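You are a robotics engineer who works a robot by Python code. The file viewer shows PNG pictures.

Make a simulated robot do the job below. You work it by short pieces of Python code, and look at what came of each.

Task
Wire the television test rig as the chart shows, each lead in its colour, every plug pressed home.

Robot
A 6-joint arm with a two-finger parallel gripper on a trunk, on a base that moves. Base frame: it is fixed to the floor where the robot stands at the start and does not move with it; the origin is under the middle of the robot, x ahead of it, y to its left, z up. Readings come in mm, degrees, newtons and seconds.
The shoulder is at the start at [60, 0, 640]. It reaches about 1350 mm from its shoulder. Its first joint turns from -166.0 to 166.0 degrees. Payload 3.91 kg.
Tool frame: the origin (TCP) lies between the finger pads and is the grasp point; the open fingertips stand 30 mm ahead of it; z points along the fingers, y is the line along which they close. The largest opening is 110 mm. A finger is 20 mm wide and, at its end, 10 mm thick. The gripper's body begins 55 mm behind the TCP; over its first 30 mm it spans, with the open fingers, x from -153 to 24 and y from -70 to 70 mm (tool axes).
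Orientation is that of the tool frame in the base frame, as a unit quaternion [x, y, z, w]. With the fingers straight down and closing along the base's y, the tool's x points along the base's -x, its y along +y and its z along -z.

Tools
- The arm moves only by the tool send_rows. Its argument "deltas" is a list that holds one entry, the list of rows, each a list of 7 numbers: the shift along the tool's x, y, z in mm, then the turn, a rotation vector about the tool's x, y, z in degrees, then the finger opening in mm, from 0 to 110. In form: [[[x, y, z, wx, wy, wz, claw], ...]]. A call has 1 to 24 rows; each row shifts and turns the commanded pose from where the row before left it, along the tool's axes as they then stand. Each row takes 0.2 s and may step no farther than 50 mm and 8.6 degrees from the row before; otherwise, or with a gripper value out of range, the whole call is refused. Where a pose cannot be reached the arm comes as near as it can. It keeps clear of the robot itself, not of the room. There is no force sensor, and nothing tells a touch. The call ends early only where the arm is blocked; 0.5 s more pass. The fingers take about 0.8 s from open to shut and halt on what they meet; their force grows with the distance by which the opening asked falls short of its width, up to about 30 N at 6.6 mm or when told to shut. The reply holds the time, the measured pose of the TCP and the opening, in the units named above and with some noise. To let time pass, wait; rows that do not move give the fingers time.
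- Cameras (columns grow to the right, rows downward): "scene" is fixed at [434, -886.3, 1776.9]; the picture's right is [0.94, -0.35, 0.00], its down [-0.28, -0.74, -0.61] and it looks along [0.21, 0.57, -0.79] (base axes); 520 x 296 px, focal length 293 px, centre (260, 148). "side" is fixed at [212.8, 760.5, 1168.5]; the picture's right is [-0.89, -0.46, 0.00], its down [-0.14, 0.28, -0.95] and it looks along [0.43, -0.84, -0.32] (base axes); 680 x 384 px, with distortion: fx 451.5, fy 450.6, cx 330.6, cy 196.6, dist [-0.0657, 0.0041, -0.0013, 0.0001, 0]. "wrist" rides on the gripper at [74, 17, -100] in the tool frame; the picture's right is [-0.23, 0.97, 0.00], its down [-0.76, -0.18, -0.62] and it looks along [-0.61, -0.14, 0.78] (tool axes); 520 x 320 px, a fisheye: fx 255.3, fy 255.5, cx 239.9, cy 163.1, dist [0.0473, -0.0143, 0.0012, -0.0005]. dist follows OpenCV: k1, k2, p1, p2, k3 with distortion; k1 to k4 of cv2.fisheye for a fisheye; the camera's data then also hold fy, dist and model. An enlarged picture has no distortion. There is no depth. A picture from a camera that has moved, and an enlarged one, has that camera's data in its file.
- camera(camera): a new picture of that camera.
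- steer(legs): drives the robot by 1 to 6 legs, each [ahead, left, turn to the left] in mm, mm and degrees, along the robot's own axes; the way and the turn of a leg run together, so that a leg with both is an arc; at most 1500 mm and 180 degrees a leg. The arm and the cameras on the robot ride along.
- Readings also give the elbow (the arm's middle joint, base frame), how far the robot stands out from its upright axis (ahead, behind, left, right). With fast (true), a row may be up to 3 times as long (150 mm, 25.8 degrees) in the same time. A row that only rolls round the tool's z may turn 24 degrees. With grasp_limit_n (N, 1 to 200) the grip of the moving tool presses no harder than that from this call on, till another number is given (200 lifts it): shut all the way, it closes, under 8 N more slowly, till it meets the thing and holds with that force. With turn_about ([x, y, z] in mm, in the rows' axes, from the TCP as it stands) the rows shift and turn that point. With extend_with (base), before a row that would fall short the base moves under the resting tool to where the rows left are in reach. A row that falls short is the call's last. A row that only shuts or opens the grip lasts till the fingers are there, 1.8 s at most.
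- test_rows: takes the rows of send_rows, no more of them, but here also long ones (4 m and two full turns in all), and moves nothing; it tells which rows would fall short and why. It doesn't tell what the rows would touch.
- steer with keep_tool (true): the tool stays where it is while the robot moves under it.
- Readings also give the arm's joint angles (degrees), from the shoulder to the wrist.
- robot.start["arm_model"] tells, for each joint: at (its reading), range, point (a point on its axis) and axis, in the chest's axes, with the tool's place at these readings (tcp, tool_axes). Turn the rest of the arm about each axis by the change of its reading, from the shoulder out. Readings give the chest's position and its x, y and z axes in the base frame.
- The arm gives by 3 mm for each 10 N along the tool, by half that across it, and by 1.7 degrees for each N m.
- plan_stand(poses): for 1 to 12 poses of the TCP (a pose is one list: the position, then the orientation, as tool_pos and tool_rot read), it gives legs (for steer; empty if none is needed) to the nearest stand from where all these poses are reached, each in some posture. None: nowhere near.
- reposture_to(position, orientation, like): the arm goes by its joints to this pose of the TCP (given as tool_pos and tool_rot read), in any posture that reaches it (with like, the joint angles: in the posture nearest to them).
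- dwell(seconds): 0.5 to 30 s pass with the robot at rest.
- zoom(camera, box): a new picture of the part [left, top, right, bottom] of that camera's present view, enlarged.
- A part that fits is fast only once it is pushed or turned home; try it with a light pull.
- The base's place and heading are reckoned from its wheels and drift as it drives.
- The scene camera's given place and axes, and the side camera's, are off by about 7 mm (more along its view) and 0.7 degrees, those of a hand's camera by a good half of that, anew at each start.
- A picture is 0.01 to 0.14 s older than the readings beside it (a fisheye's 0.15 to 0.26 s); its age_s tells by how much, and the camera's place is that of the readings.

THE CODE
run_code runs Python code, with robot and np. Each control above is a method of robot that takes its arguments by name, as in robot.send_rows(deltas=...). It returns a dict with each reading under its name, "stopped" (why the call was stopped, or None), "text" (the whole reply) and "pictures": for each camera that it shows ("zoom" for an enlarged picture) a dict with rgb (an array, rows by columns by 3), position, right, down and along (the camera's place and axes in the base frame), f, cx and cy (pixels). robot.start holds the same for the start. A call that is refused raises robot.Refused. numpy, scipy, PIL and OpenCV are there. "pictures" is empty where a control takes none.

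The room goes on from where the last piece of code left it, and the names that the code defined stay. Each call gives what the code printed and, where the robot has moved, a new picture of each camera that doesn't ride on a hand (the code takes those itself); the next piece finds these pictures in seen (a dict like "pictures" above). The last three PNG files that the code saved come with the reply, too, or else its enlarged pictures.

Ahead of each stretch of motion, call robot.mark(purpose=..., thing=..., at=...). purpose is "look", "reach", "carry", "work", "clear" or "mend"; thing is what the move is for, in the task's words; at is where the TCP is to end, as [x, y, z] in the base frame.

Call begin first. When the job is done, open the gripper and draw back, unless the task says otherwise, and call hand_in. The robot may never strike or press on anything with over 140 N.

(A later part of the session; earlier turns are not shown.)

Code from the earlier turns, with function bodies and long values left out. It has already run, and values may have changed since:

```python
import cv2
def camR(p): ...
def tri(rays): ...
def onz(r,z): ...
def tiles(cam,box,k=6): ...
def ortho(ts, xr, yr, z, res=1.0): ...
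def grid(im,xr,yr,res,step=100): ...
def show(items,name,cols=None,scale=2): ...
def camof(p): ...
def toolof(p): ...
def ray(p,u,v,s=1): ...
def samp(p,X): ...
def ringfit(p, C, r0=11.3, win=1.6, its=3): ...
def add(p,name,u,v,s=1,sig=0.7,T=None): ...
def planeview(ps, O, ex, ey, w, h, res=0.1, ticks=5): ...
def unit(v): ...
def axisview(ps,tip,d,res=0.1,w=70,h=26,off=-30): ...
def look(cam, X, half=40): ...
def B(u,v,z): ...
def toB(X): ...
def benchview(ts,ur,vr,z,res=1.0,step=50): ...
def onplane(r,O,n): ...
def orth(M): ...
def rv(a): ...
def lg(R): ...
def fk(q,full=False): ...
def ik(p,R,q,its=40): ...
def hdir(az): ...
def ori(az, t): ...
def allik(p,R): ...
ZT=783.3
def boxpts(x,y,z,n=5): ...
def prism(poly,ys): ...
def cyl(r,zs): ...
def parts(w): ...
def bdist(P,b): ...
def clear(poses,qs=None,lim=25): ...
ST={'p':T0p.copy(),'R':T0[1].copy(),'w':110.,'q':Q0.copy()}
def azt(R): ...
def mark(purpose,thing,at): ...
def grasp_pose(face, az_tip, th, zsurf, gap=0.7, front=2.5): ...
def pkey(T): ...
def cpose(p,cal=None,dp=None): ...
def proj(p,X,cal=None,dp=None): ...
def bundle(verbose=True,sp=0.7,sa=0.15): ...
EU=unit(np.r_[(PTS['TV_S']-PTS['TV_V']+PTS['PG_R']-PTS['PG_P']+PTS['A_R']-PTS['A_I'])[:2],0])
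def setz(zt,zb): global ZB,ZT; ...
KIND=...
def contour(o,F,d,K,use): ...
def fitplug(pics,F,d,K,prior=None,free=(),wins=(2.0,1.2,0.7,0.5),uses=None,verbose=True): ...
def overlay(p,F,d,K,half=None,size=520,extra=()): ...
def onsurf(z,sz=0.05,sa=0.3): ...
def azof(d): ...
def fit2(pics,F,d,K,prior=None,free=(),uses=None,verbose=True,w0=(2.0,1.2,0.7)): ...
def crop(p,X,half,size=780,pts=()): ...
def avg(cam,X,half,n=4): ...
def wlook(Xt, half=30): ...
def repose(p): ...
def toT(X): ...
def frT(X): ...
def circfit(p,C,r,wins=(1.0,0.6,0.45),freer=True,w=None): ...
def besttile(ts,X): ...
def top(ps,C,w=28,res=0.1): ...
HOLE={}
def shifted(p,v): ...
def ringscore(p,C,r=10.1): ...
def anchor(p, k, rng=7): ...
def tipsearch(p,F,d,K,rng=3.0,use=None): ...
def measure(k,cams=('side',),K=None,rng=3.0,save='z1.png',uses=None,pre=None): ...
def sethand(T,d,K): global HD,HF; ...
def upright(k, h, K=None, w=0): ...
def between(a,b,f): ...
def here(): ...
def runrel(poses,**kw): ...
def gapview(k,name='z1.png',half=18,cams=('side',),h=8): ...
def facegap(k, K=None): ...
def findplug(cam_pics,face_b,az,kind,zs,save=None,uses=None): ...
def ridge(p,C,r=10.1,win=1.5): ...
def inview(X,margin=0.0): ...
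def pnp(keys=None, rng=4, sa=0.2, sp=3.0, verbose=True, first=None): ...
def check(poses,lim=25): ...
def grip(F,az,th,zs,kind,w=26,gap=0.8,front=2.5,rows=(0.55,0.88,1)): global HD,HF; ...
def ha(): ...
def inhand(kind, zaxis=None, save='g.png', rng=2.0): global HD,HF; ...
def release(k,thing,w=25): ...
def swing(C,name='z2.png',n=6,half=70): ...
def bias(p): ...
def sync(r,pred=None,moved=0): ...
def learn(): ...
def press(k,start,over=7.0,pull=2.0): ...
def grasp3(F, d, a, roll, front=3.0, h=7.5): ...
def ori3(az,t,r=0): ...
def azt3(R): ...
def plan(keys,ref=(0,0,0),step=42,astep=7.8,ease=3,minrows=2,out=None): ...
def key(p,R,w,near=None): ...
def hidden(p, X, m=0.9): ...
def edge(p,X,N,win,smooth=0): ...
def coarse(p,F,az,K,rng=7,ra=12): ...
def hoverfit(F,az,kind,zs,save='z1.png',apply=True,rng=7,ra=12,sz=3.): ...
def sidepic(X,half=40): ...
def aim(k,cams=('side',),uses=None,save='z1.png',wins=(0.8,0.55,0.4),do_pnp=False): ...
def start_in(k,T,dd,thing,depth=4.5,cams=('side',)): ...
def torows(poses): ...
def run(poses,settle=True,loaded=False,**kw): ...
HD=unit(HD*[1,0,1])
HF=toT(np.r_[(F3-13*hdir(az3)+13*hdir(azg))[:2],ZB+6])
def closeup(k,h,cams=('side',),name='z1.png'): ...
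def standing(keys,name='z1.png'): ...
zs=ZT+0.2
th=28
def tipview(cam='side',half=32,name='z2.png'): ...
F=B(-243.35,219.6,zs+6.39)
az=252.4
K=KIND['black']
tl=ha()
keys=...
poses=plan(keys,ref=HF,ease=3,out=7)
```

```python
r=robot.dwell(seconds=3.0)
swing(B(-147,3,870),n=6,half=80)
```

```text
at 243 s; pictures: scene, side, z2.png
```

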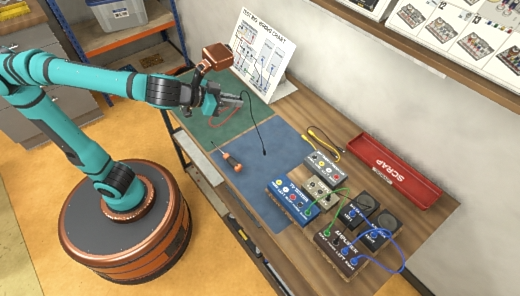

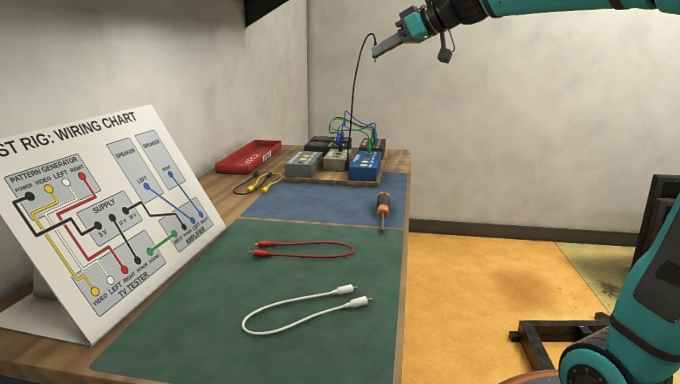

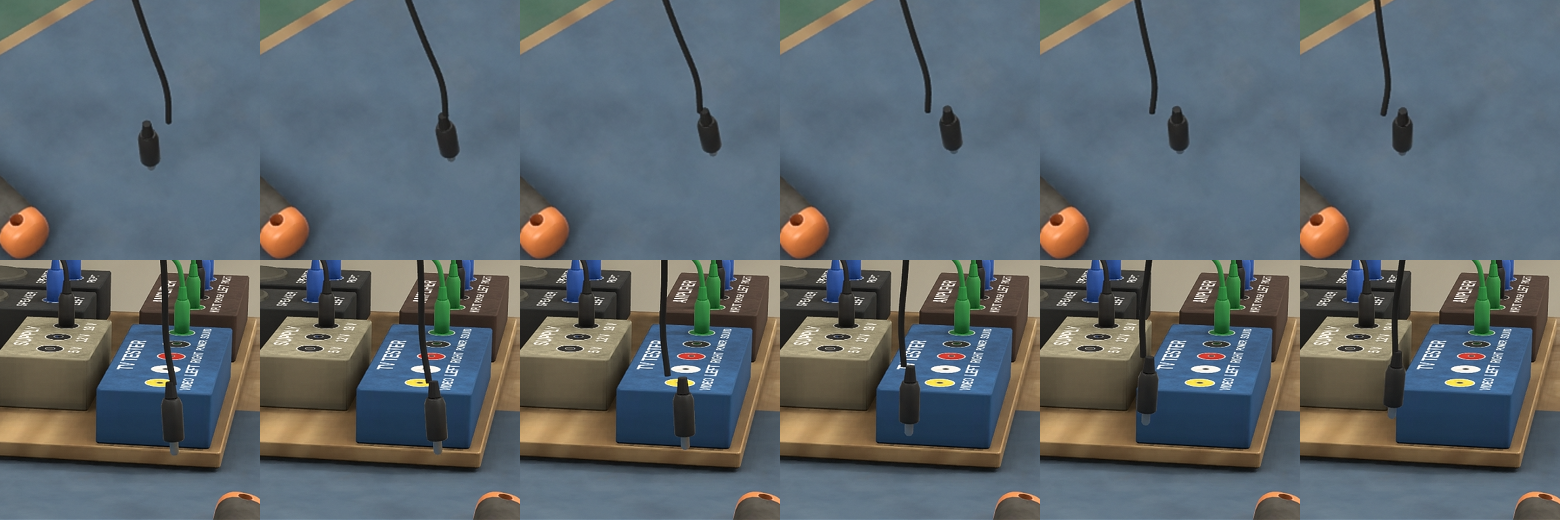

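```python
hf=HOLE['S12']+[0,0,K['lp']+16]
keys=[(B(-139,-27,1083),73,tl,0),(B(-20,26,992),73,tl,0),(B(85,75,905),73,tl,0),(hf,73,tl,0)]
poses=plan(keys,ref=HF,step=36,ease=3,out=5)
if check(poses):
    r=run(poses)
    pnp(first='S12',rng=5)
    T,dd=aim('S12')
    ts=tiles('scene',[262,150,410,280]); show([benchview(ts,(-220,260),(-120,260),ZT+6,res=0.5)],'z2.png',scale=1)
```

```text
rows 15 max step 35.1 0.1 | q min [ 35. -16. 100.  49.  36. -98.] max [ 41.  17. 112.  79.  42. -59.] end [ 41.  17. 100.  79.  36. -98.] dq [1. 3. 2. 4. 2. 5.] 
near: {('tips', 'plug S19'): (20.0, 14), ('rail', 'plug TV_S'): (6.0, 14), ('cam', 'TV'): (21.7, 14)}
t 251.1 read-plan [ 0.92 -1.73 -1.1 ] [ 0.03  0.12 -0.38] width 11.4 q [ 40.9  17.  100.   78.9  35.7 -98.3]
  pnp {'S12': 72, 'TV_P': 72, 'S5': 72, 'PG_V': 44, 'PG_R': 45, 'PG_P': 34} res 0.20 shift [-0.01 -0.69 -0.55] turn [-0.25  0.11 -0.06] sd [0.05 0.02 0.02 0.01 0.01 0.02]
fit: n 81 median 0.45 sd [0.09 0.03 0.04 0.49 0.35] {}
  predicted tip-hole [ 0.77 -2.34 14.39] | fitted [ 0.93 -1.89 14.36] tilt [-0.22 -0.54]
at 251 s; pictures: scene, side, z1.png, z2.png
```

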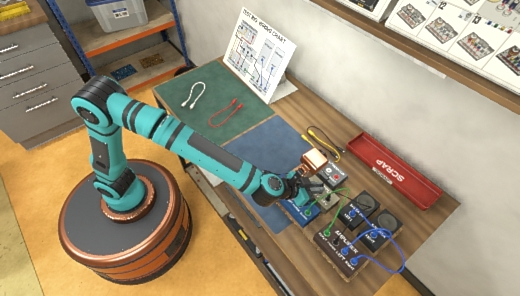

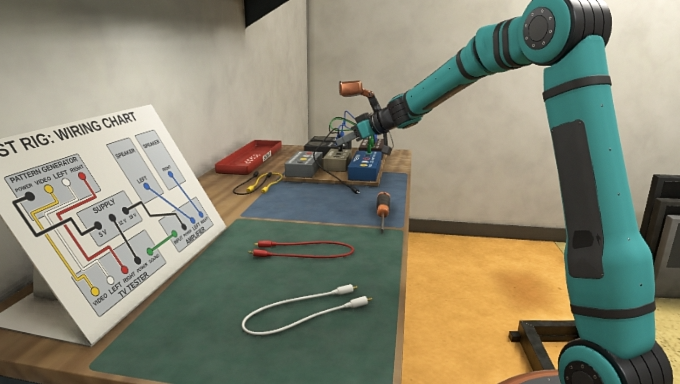

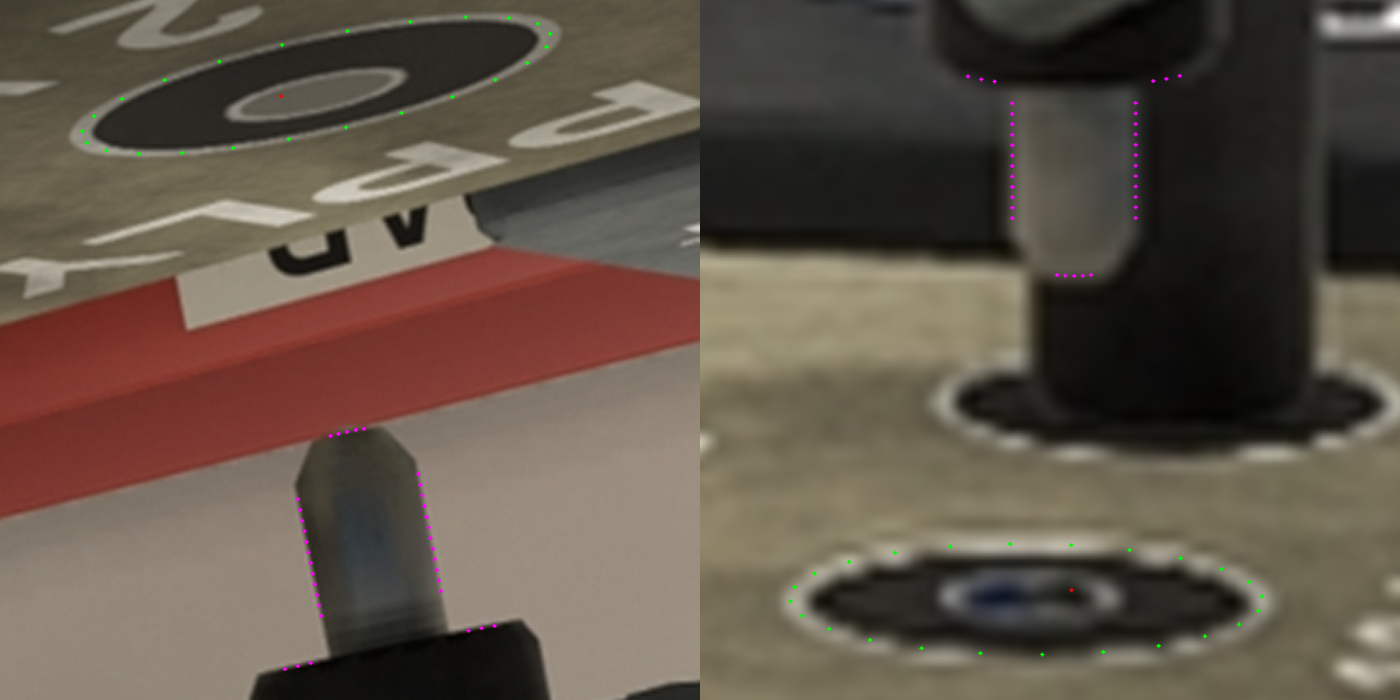

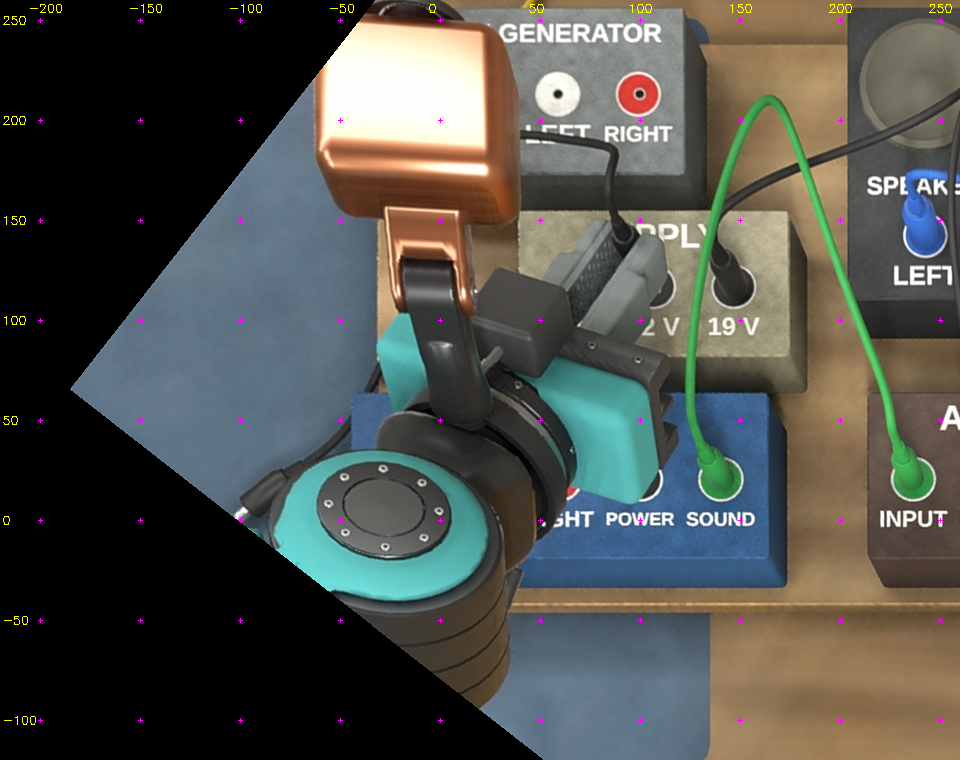

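```python
learn()
sethand(T,dd,K); print(clear([upright('S12',h) for h in (0,-9.2,-12)],None,15))
r=start_in('S12',T,dd,'black lead (supply 12 V)',depth=4.5)
```

```text
bias [ 3.3  1.2 -1.2]
{('tips', 'SUP'): (1.0, 2), ('rail', 'plug TV_S'): (-2.4, 1), ('cam', 'TV'): (5.7, 1), ('fing', 'SUP'): (11.8, 2)}
t 252.7 read-plan [-0.2   0.16  1.12] [ 0.33 -0.62 -0.  ] width 11.4 q [  40.8   17.8  101.3   83.4   35.6 -102.8]
  slip along plug [ 0.    0.   -0.03 -0.08 -0.06 -0.04]
at 253 s; pictures: scene, side, z1.png
```

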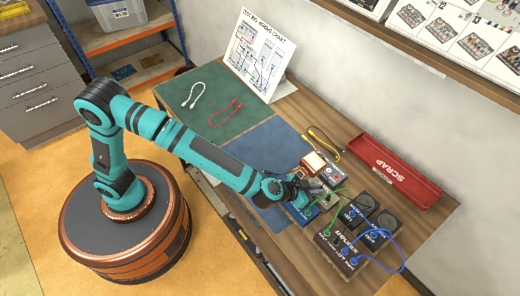

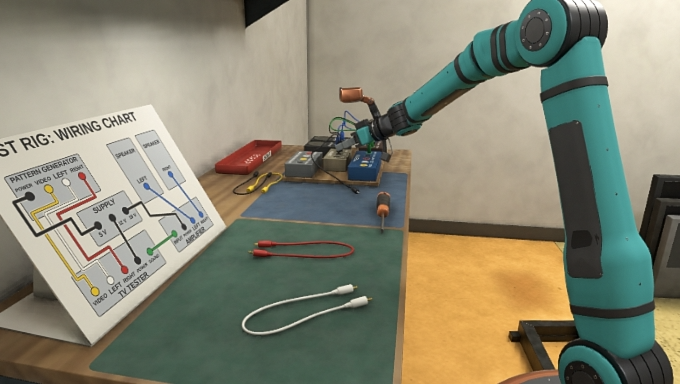

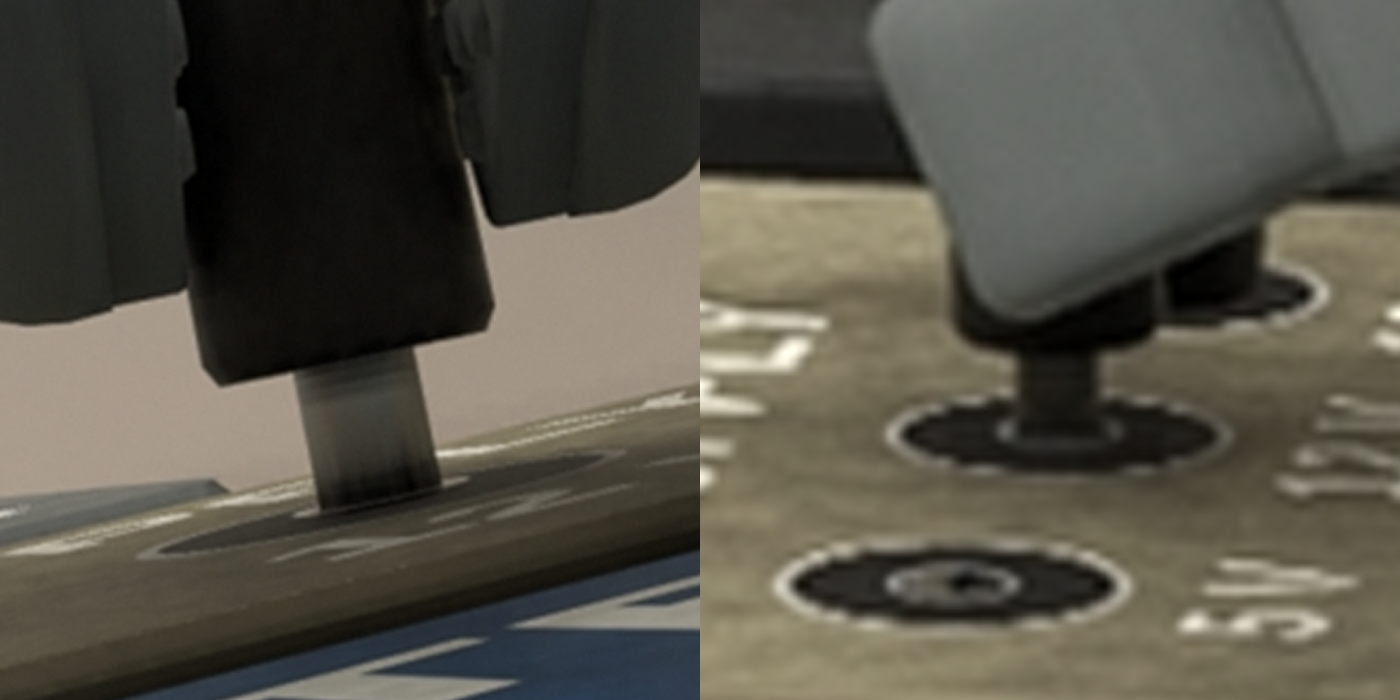

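```python
X=HOLE['TV_S']+[0,0,35]
show([crop(look(c,X,45),X,40,700)[1] for c in ('scene','side')],'z2.png',scale=1)
p,R,_=upright('S12',-9.2)
for h in (20,26,36,45,60): print(h,(HOLE['TV_S']+[0,0,h]-p)@R)
```

```text
20 [ 29.83 -58.59 -42.51]
26 [ 24.52 -58.59 -45.31]
36 [ 15.67 -58.59 -49.97]
45 [  7.71 -58.59 -54.16]
60 [ -5.57 -58.59 -61.15]
at 253 s; pictures: z2.png
```

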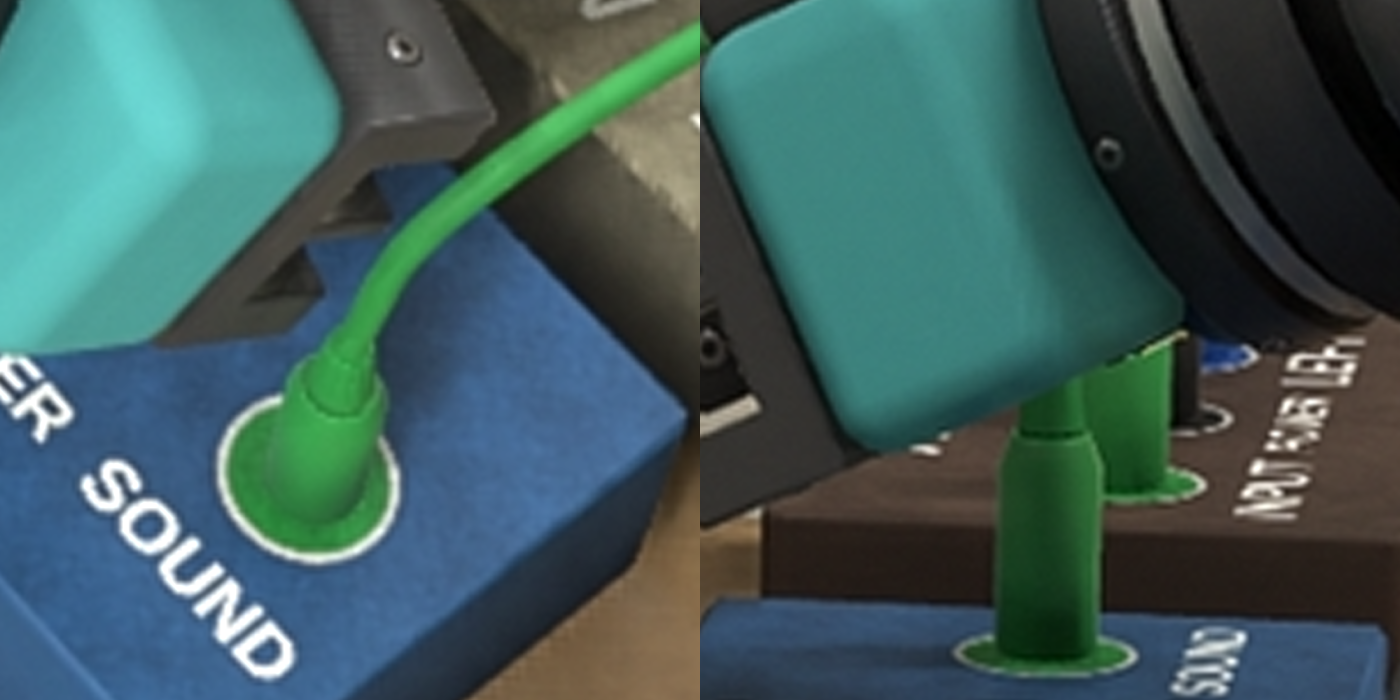

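```python
r=press('S12',-4.5,over=6.5)
gapview('S12',half=14,h=5)
X=B(-90,12,ZT+7)
pics=[look('scene',X,40),sidepic(X,40)]
F2_,d2_=findplug(pics,(-97,6),215,'black',ZT+0.2,save='z2.png')
```

```text
t 253.7 read-plan [-0.48  0.33  5.64] [ 0.14 -1.34 -0.04] width 11.4 q [  40.9   18.1  101.9   85.9   35.6 -105.5]
t 255.0 read-plan [ 0.08  0.75 -1.04] [ 0.43 -0.1   0.  ] width 11.4 q [  40.8   18.   101.4   83.1   35.5 -102.7]
fit: n 83 median 0.81 sd [0.15 0.14 0.08 0.29 0.37] {}
plug at [-95.27   4.15 787.72] az -142.2 pitch -0.5
at 255 s; pictures: scene, side, z1.png, z2.png
```

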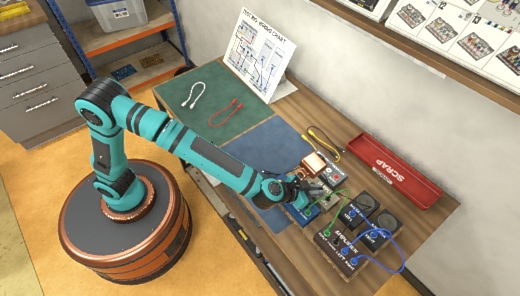

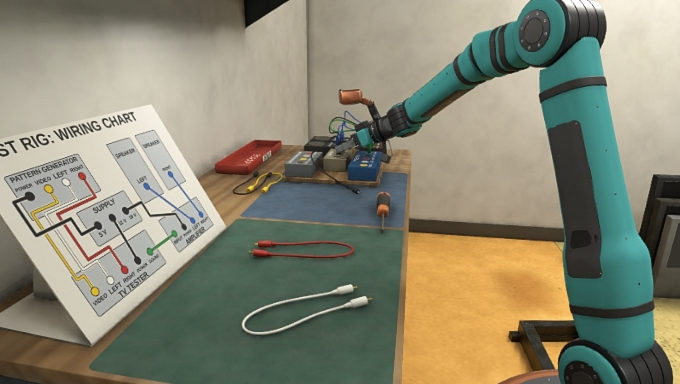

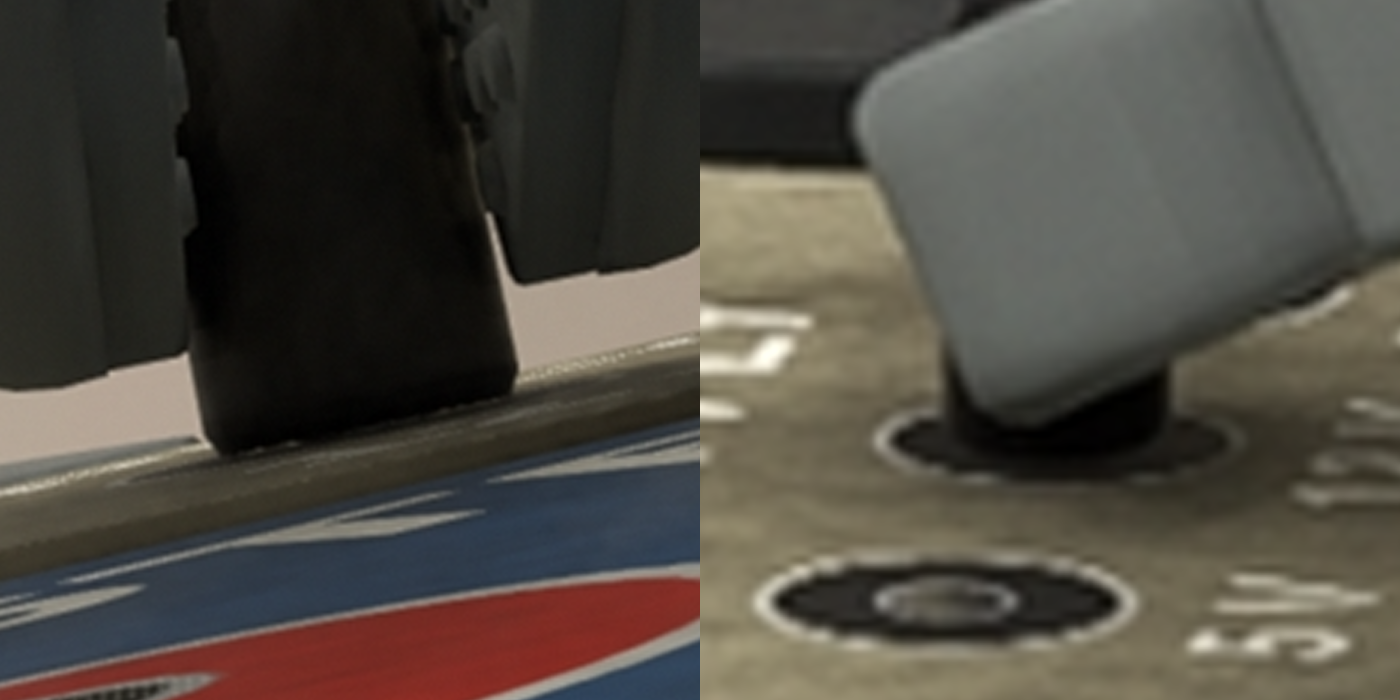

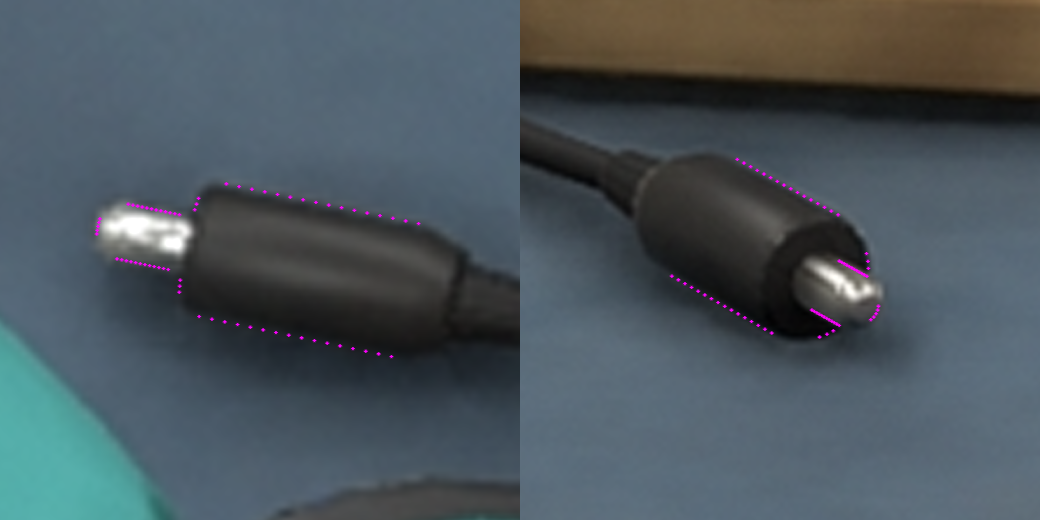

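```python
zs=ZT+0.2; Fp=B(-95.3,4.2,zs+6.39); azp=217.8; az=201.0; th=11; front=3.5
def skew(Fp,azp,az,front): return Fp-(front+10)*hdir(azp)+(front+10)*hdir(az)
F=skew(Fp,azp,az,front)
pg,Rg=grasp_pose(F,az,th,zs,gap=0.6,front=front)
print(clear([(pg,Rg,28)],None,30))
k0=release('S12','black lead (supply 12 V)',w=22)
keys=[k0,(B(50,0,935),70,52,28),(B(-45,-8,942),50,22,34),(pg+[0,0,75],24,-6,36),(pg+[0,0,24],az-180,-th,36)]
poses=plan(keys,ease=3,out=4)
if check(poses):
    mark('reach','black lead, loose plug (for TV tester power)',pg)
    r=run(poses)
    Fp,azp=hoverfit(Fp,azp,'black',zs,apply=False,sz=0.4)
    tipview()
```

```text
{('tips', 'table'): (0.8, 0), ('fing', 'board'): (26.9, 0), ('fing', 'table'): (26.9, 0), ('rail', 'TV'): (26.5, 0), ('orange', 'TV'): (6.3, 0), ('orange', 'SUP'): (9.6, 0)}
t 256.3 read-plan [-0.89  1.4   1.78] [ 0.38 -0.5   0.04] width 21.4 q [  40.7   18.   101.5   83.8   35.5 -103.4]
rows 17 max step 39.7 7.4 | q min [  27.    3.   94.   -1.   36. -102.] max [ 42.  17. 105.  82.  79.  23.] end [27. 16. 96.  5. 78. 23.] dq [ 3.  4.  2. 15.  6. 17.] 
near: {('tips', 'SUP'): (12.1, 0), ('tips', 'plug S19'): (12.0, 0), ('tips', 'plug S12'): (3.7, 0), ('fing', 'TV'): (23.5, 0), ('fing', 'SUP'): (23.0, 0), ('fing', 'plug TV_S'): (21.9, 0), ('fing', 'plug S12'): (19.7, 0), ('rail', 'plug TV_S'): (3.5, 0), ('cam', 'TV'): (16.3, 0), ('tips', 'table'): (24.8, 16)}
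t 260.9 read-plan [0.64 2.11 1.98] [ 0.02 -0.44  0.32] width 35.7 q [27.5 15.6 95.7  4.9 78.1 23. ]
fit: n 45 median 0.42 sd [0.1  0.08 0.38 0.51 1.13] {}
plug at [-95.28   4.82 787.19] az -141.6 pitch -0.4 hand is higher than thought by 0.84
at 261 s; pictures: scene, side, z1.png, z2.png
```

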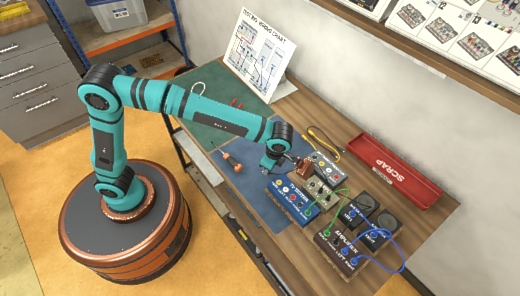

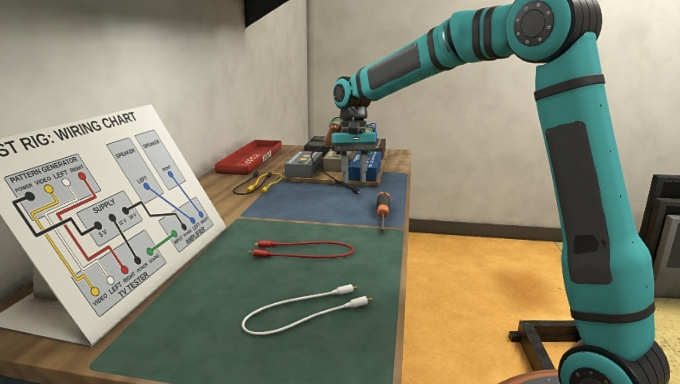

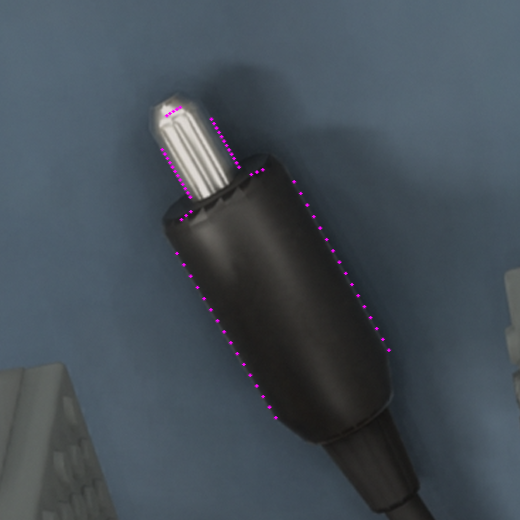

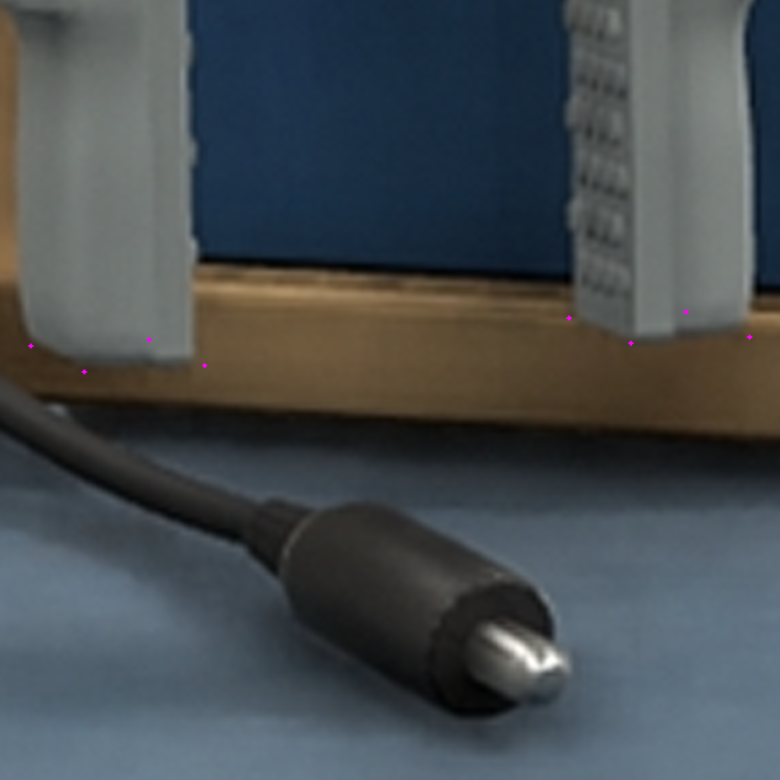

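```python
ST['p']=ST['p']+[0,0,0.4]
Fp=B(*toB(Fp)[:2],zs+6.39)+1.5*hdir(azp); F=skew(Fp,azp,az,front)
r=grip(F,az,th,zs,'black',w=28,front=front,gap=0.7)
inhand('black',zs+6.39)
X=B(30,70,850); show([crop(look(c,X,110),X,110,700)[1] for c in ('scene','side')],'z2.png',scale=1)
```

```text
rows 4 max step 14.5 0.3 | q min [27. 16. 97.  5. 76. 23.] max [27. 16. 98.  5. 77. 23.] end [27. 16. 98.  5. 76. 23.] dq [0. 0. 1. 0. 1. 0.] 
near: {('tips', 'table'): (0.9, 2)}
t 263.0 read-plan [-0.05 -0.51  0.27] [ 0.2  -0.36 -0.19] width 10.8 q [27.6 16.1 97.8  5.1 75.7 23.1]
hand [13.79  0.   28.83] 79.0
  in hand [14.39  0.   28.95] rim [-0.36 -0.84  1.59 -0.94  1.59  1.61]
at 263 s; pictures: scene, side, g.png, z2.png
```

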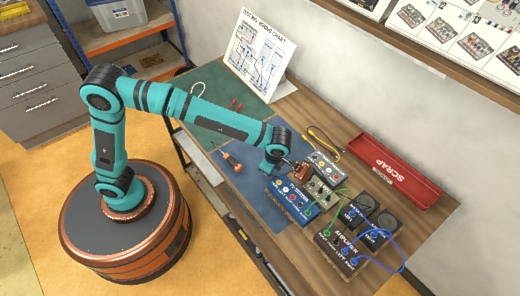

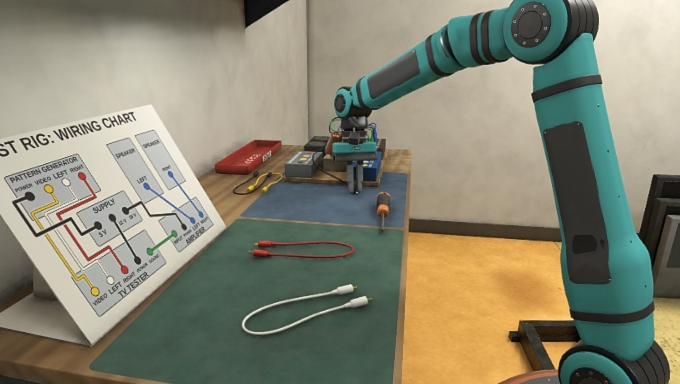

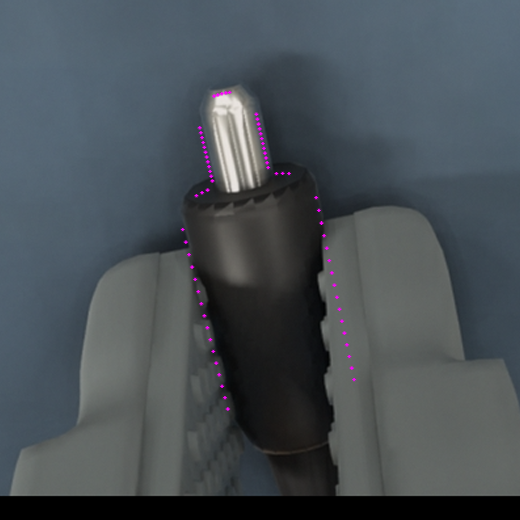

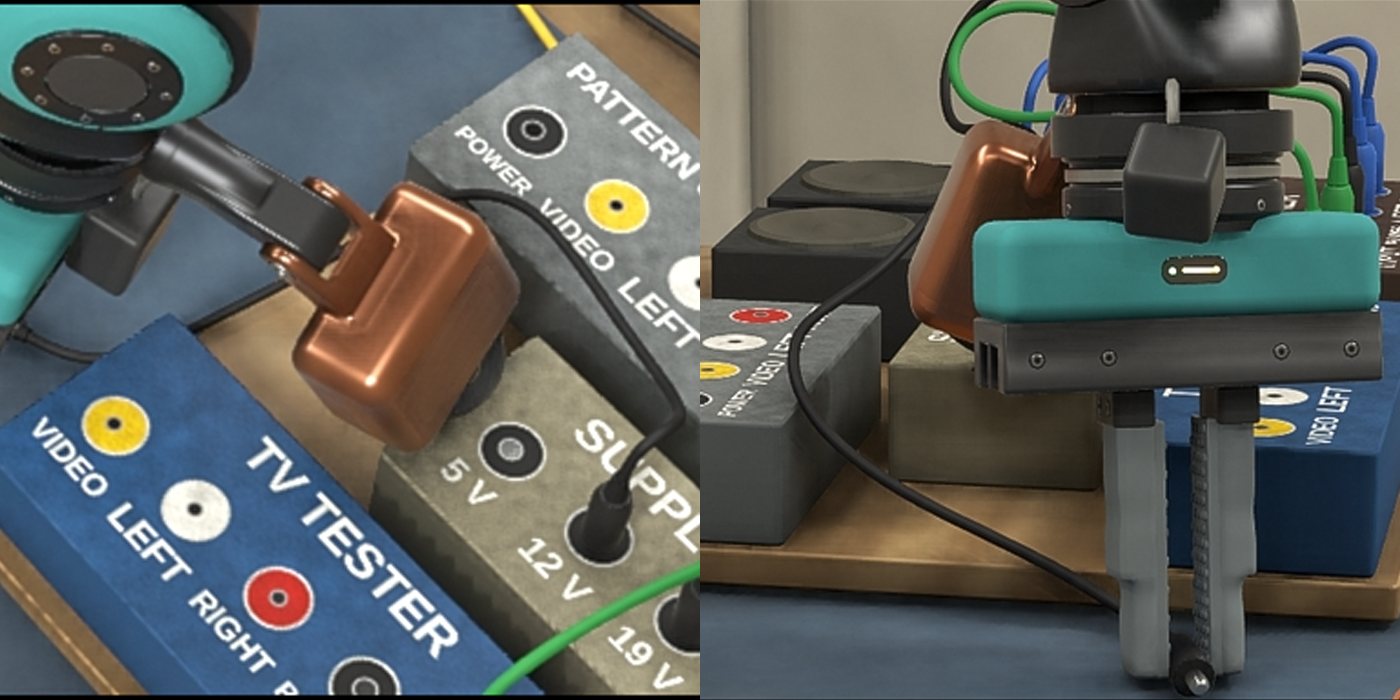

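```python
HF=HF+0.9*HD; tl=ha()
hf=HOLE['TV_P']+[0,0,K['lp']+12]
keys=[(B(-96,5,828),21,-9,0),(B(-78,-2,915),36,16,0),(B(0,-12,975),62,50,0),(B(108,-15,998),66,72,0),(B(140,-6,955),74,78,0),(B(121,-1,895),85,tl,0),(hf,87,tl,0)]
poses=plan(keys,ref=HF,step=38,ease=3,out=5)
R_=ori(87,tl); print(clear([(HOLE['TV_P']-R_@HF,R_,22)],None,20))
if check(poses):
    mark('carry','black lead (to TV tester power)',hf-R_@HF)
    r=run(poses)
    T,dd=aim('TV_P',wins=(1.6,0.9,0.55,0.4))
    standing(['TV_S','S19'],'z2.png')
```

```text
{('tips', 'TV'): (5.0, 0), ('tips', 'plug TV_S'): (9.8, 0), ('fing', 'TV'): (8.2, 0), ('fing', 'plug TV_S'): (15.4, 0), ('cam', 'table'): (9.4, 0)}
rows 21 max step 37.5 7.7 | q min [  26.   -1.   95.   -3.   33. -123.] max [ 51.  18. 106.  96.  78.  24.] end [  51.   18.  106.   96.   63. -123.] dq [ 3.  4.  2. 17.  8. 17.] 
near: {('tips', 'table'): (13.3, 0), ('orange', 'TV'): (19.4, 0), ('orange', 'SUP'): (22.7, 0), ('tips', 'plug TV_S'): (18.1, 18), ('fing', 'plug TV_S'): (21.0, 20)}
t 268.4 read-plan [ 0.88 -0.05 -0.69] [-0.02 -0.13 -0.08] width 10.8 q [  50.9   18.4  105.9   95.3   63.1 -123.4]
fit: n 82 median 0.47 sd [0.08 0.03 0.04 0.4  0.38] {}
  predicted tip-hole [ 0.87 -0.   11.4 ] | fitted [ 0.8   0.42 11.28] tilt [ 0.13 -0.05]
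  TV_S seen off by -0.45 along [-0.92  0.4 ] dist 153.0
  S19 seen off by -0.3 along [-0.96  0.28] dist 241.0
at 268 s; pictures: scene, side, z1.png, z2.png
```

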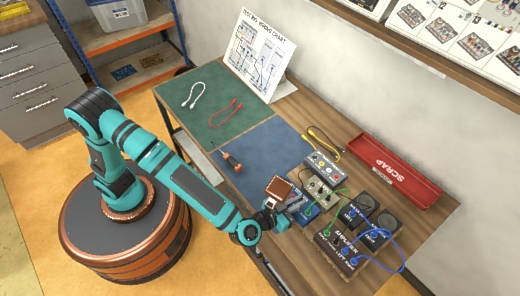

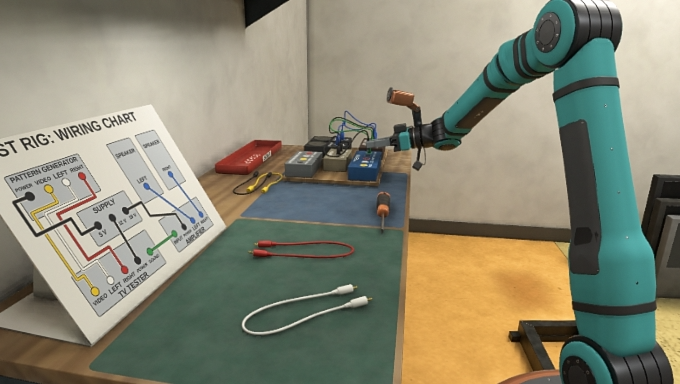

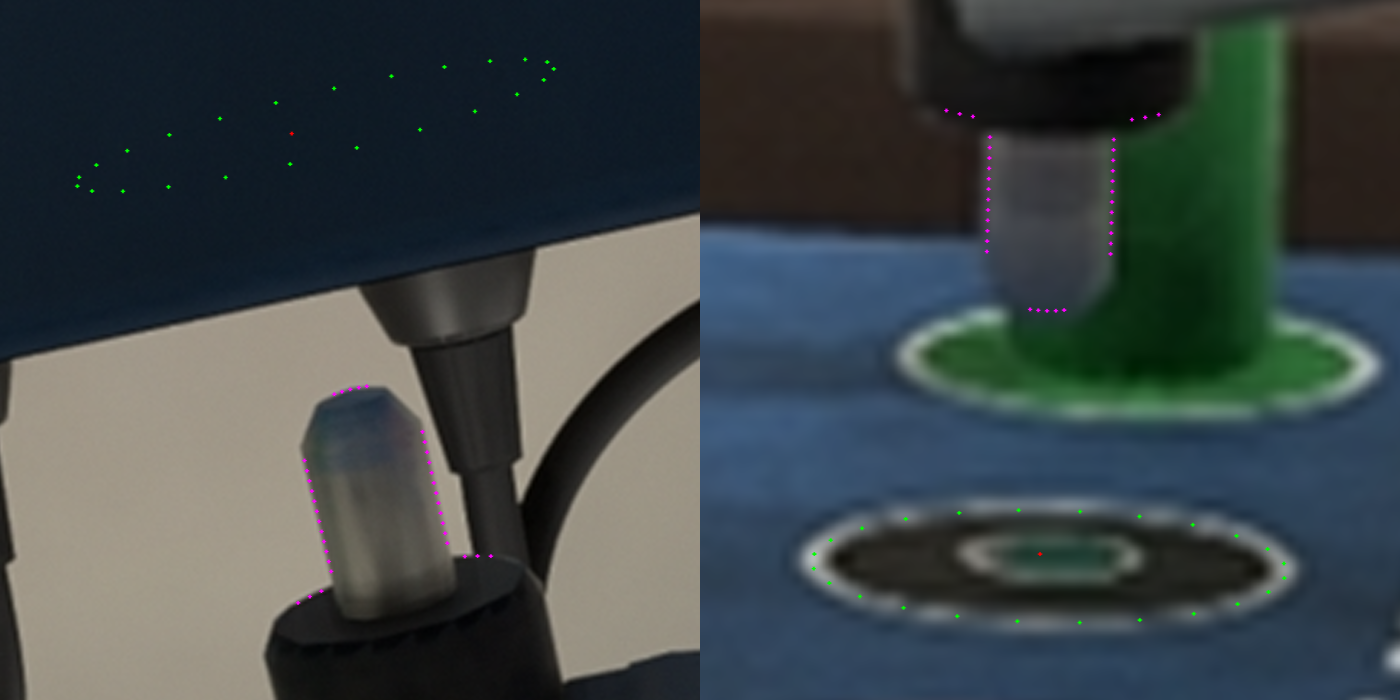

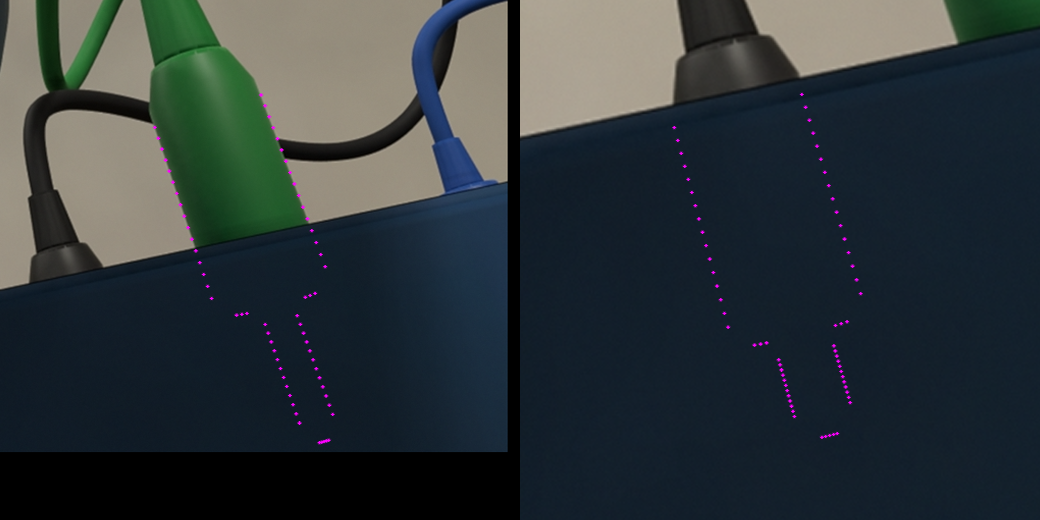

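```python
sethand(T,dd,K); ST['p']=ST['p']-0.45*EU; T=frT(HF+K['lp']*HD)
r=start_in('TV_P',T,dd,'black lead (TV tester power)',depth=4.5)
```

```text
t 270.0 read-plan [0.22 0.02 2.3 ] [-0.23 -0.3  -0.18] width 10.8 q [  50.9   19.   106.7   96.4   63.3 -125.3]
  slip along plug [-0.18 -0.13  2.    1.76  1.88 -1.2 ]
at 270 s; pictures: scene, side, z1.png
```

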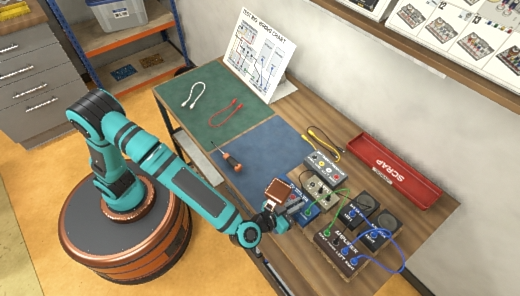

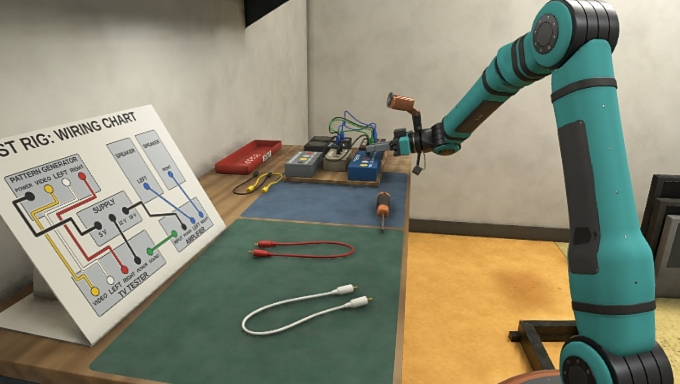

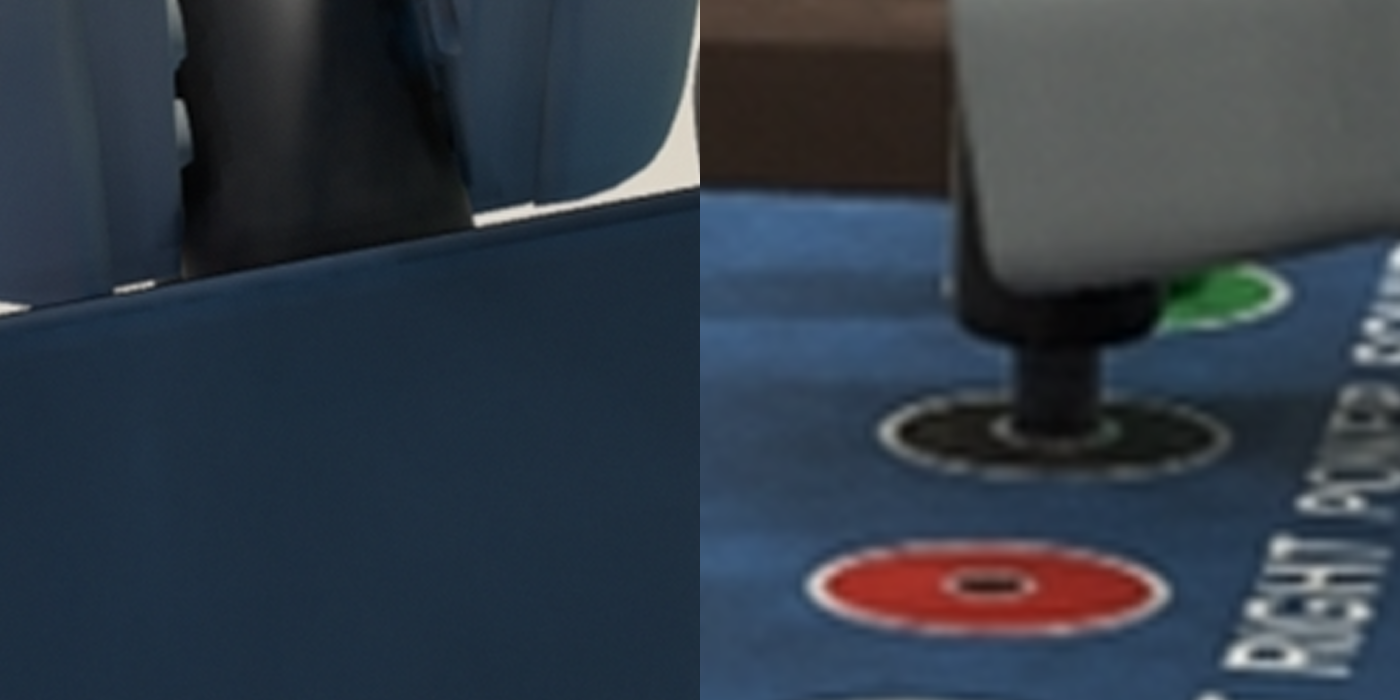

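```python
r=press('TV_P',-4.5,over=6.5)
gapview('TV_P',half=14,h=5)
ts=tiles('scene',[155,70,400,260]); show([benchview(ts,(-760,260),(-130,400),ZT+5,res=0.7)],'z2.png',scale=1)
```

```text
t 270.9 read-plan [-0.65 -0.32  7.23] [-0.02 -0.94 -0.19] width 10.8 q [  50.9   19.5  107.1   97.4   63.7 -126.4]
t 272.2 read-plan [ 0.32  0.04 -0.9 ] [-0.17  0.36 -0.21] width 10.8 q [  50.9   19.1  106.9   96.    62.9 -125.1]
at 272 s; pictures: scene, side, z1.png, z2.png
```

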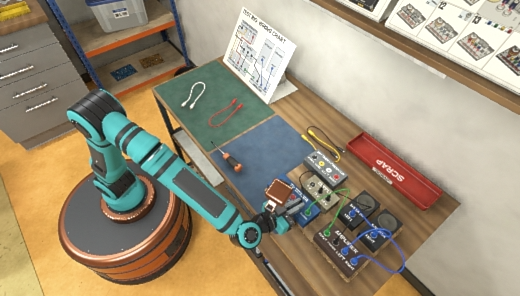

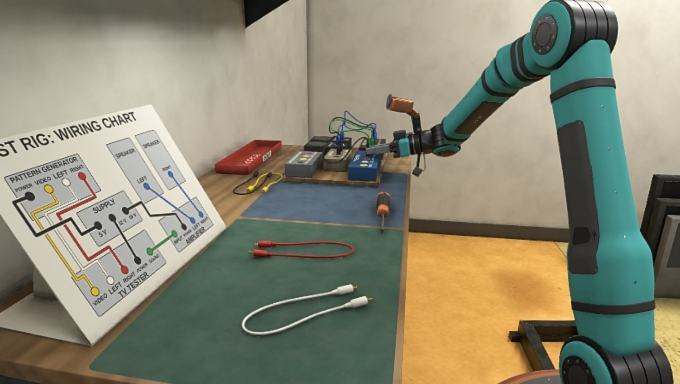

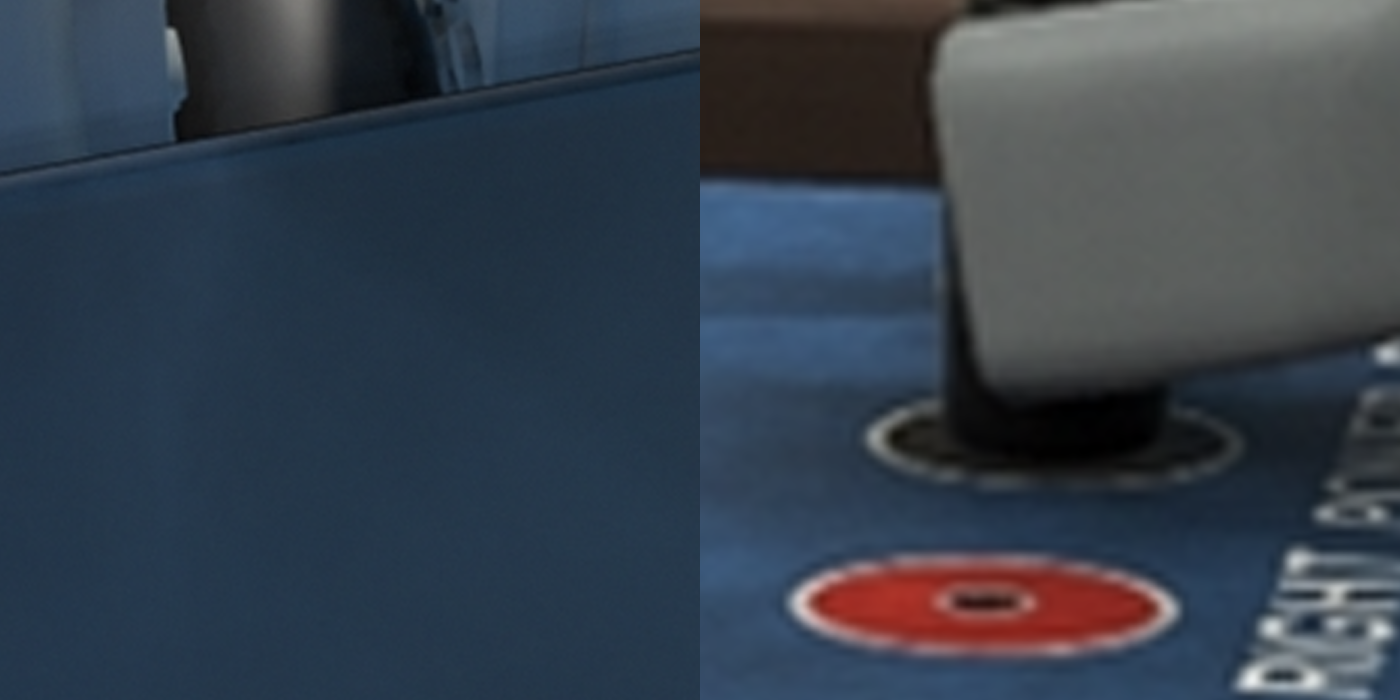

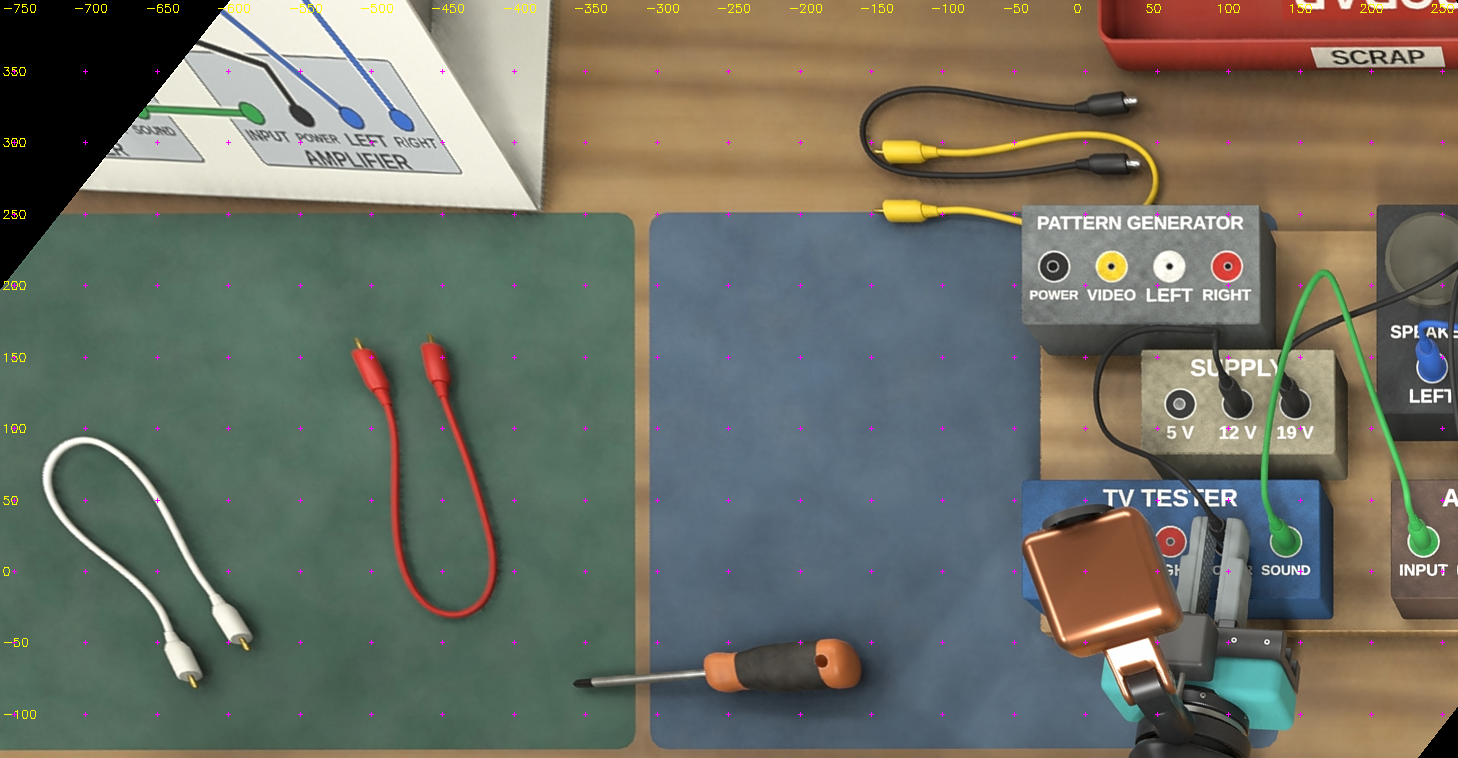

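```python
X=B(80,80,865); pa=look('scene',X,95); pb=sidepic(X,95)
qa,ia=crop(pa,X,95,780); qb,ib=crop(pb,X,95,780)
for im in (ia,ib):
    for x in range(0,780,100):
        cv2.putText(im,str(x),(x,12),0,0.4,(255,255,0),1); cv2.putText(im,str(x),(0,x+4),0,0.4,(255,255,0),1)
        for y in range(0,780,100): cv2.drawMarker(im,(x,y),(255,0,255),cv2.MARKER_CROSS,5,1)
show([ia,ib],'z1.png',scale=1)
```

```text
at 272 s; pictures: z1.png
```

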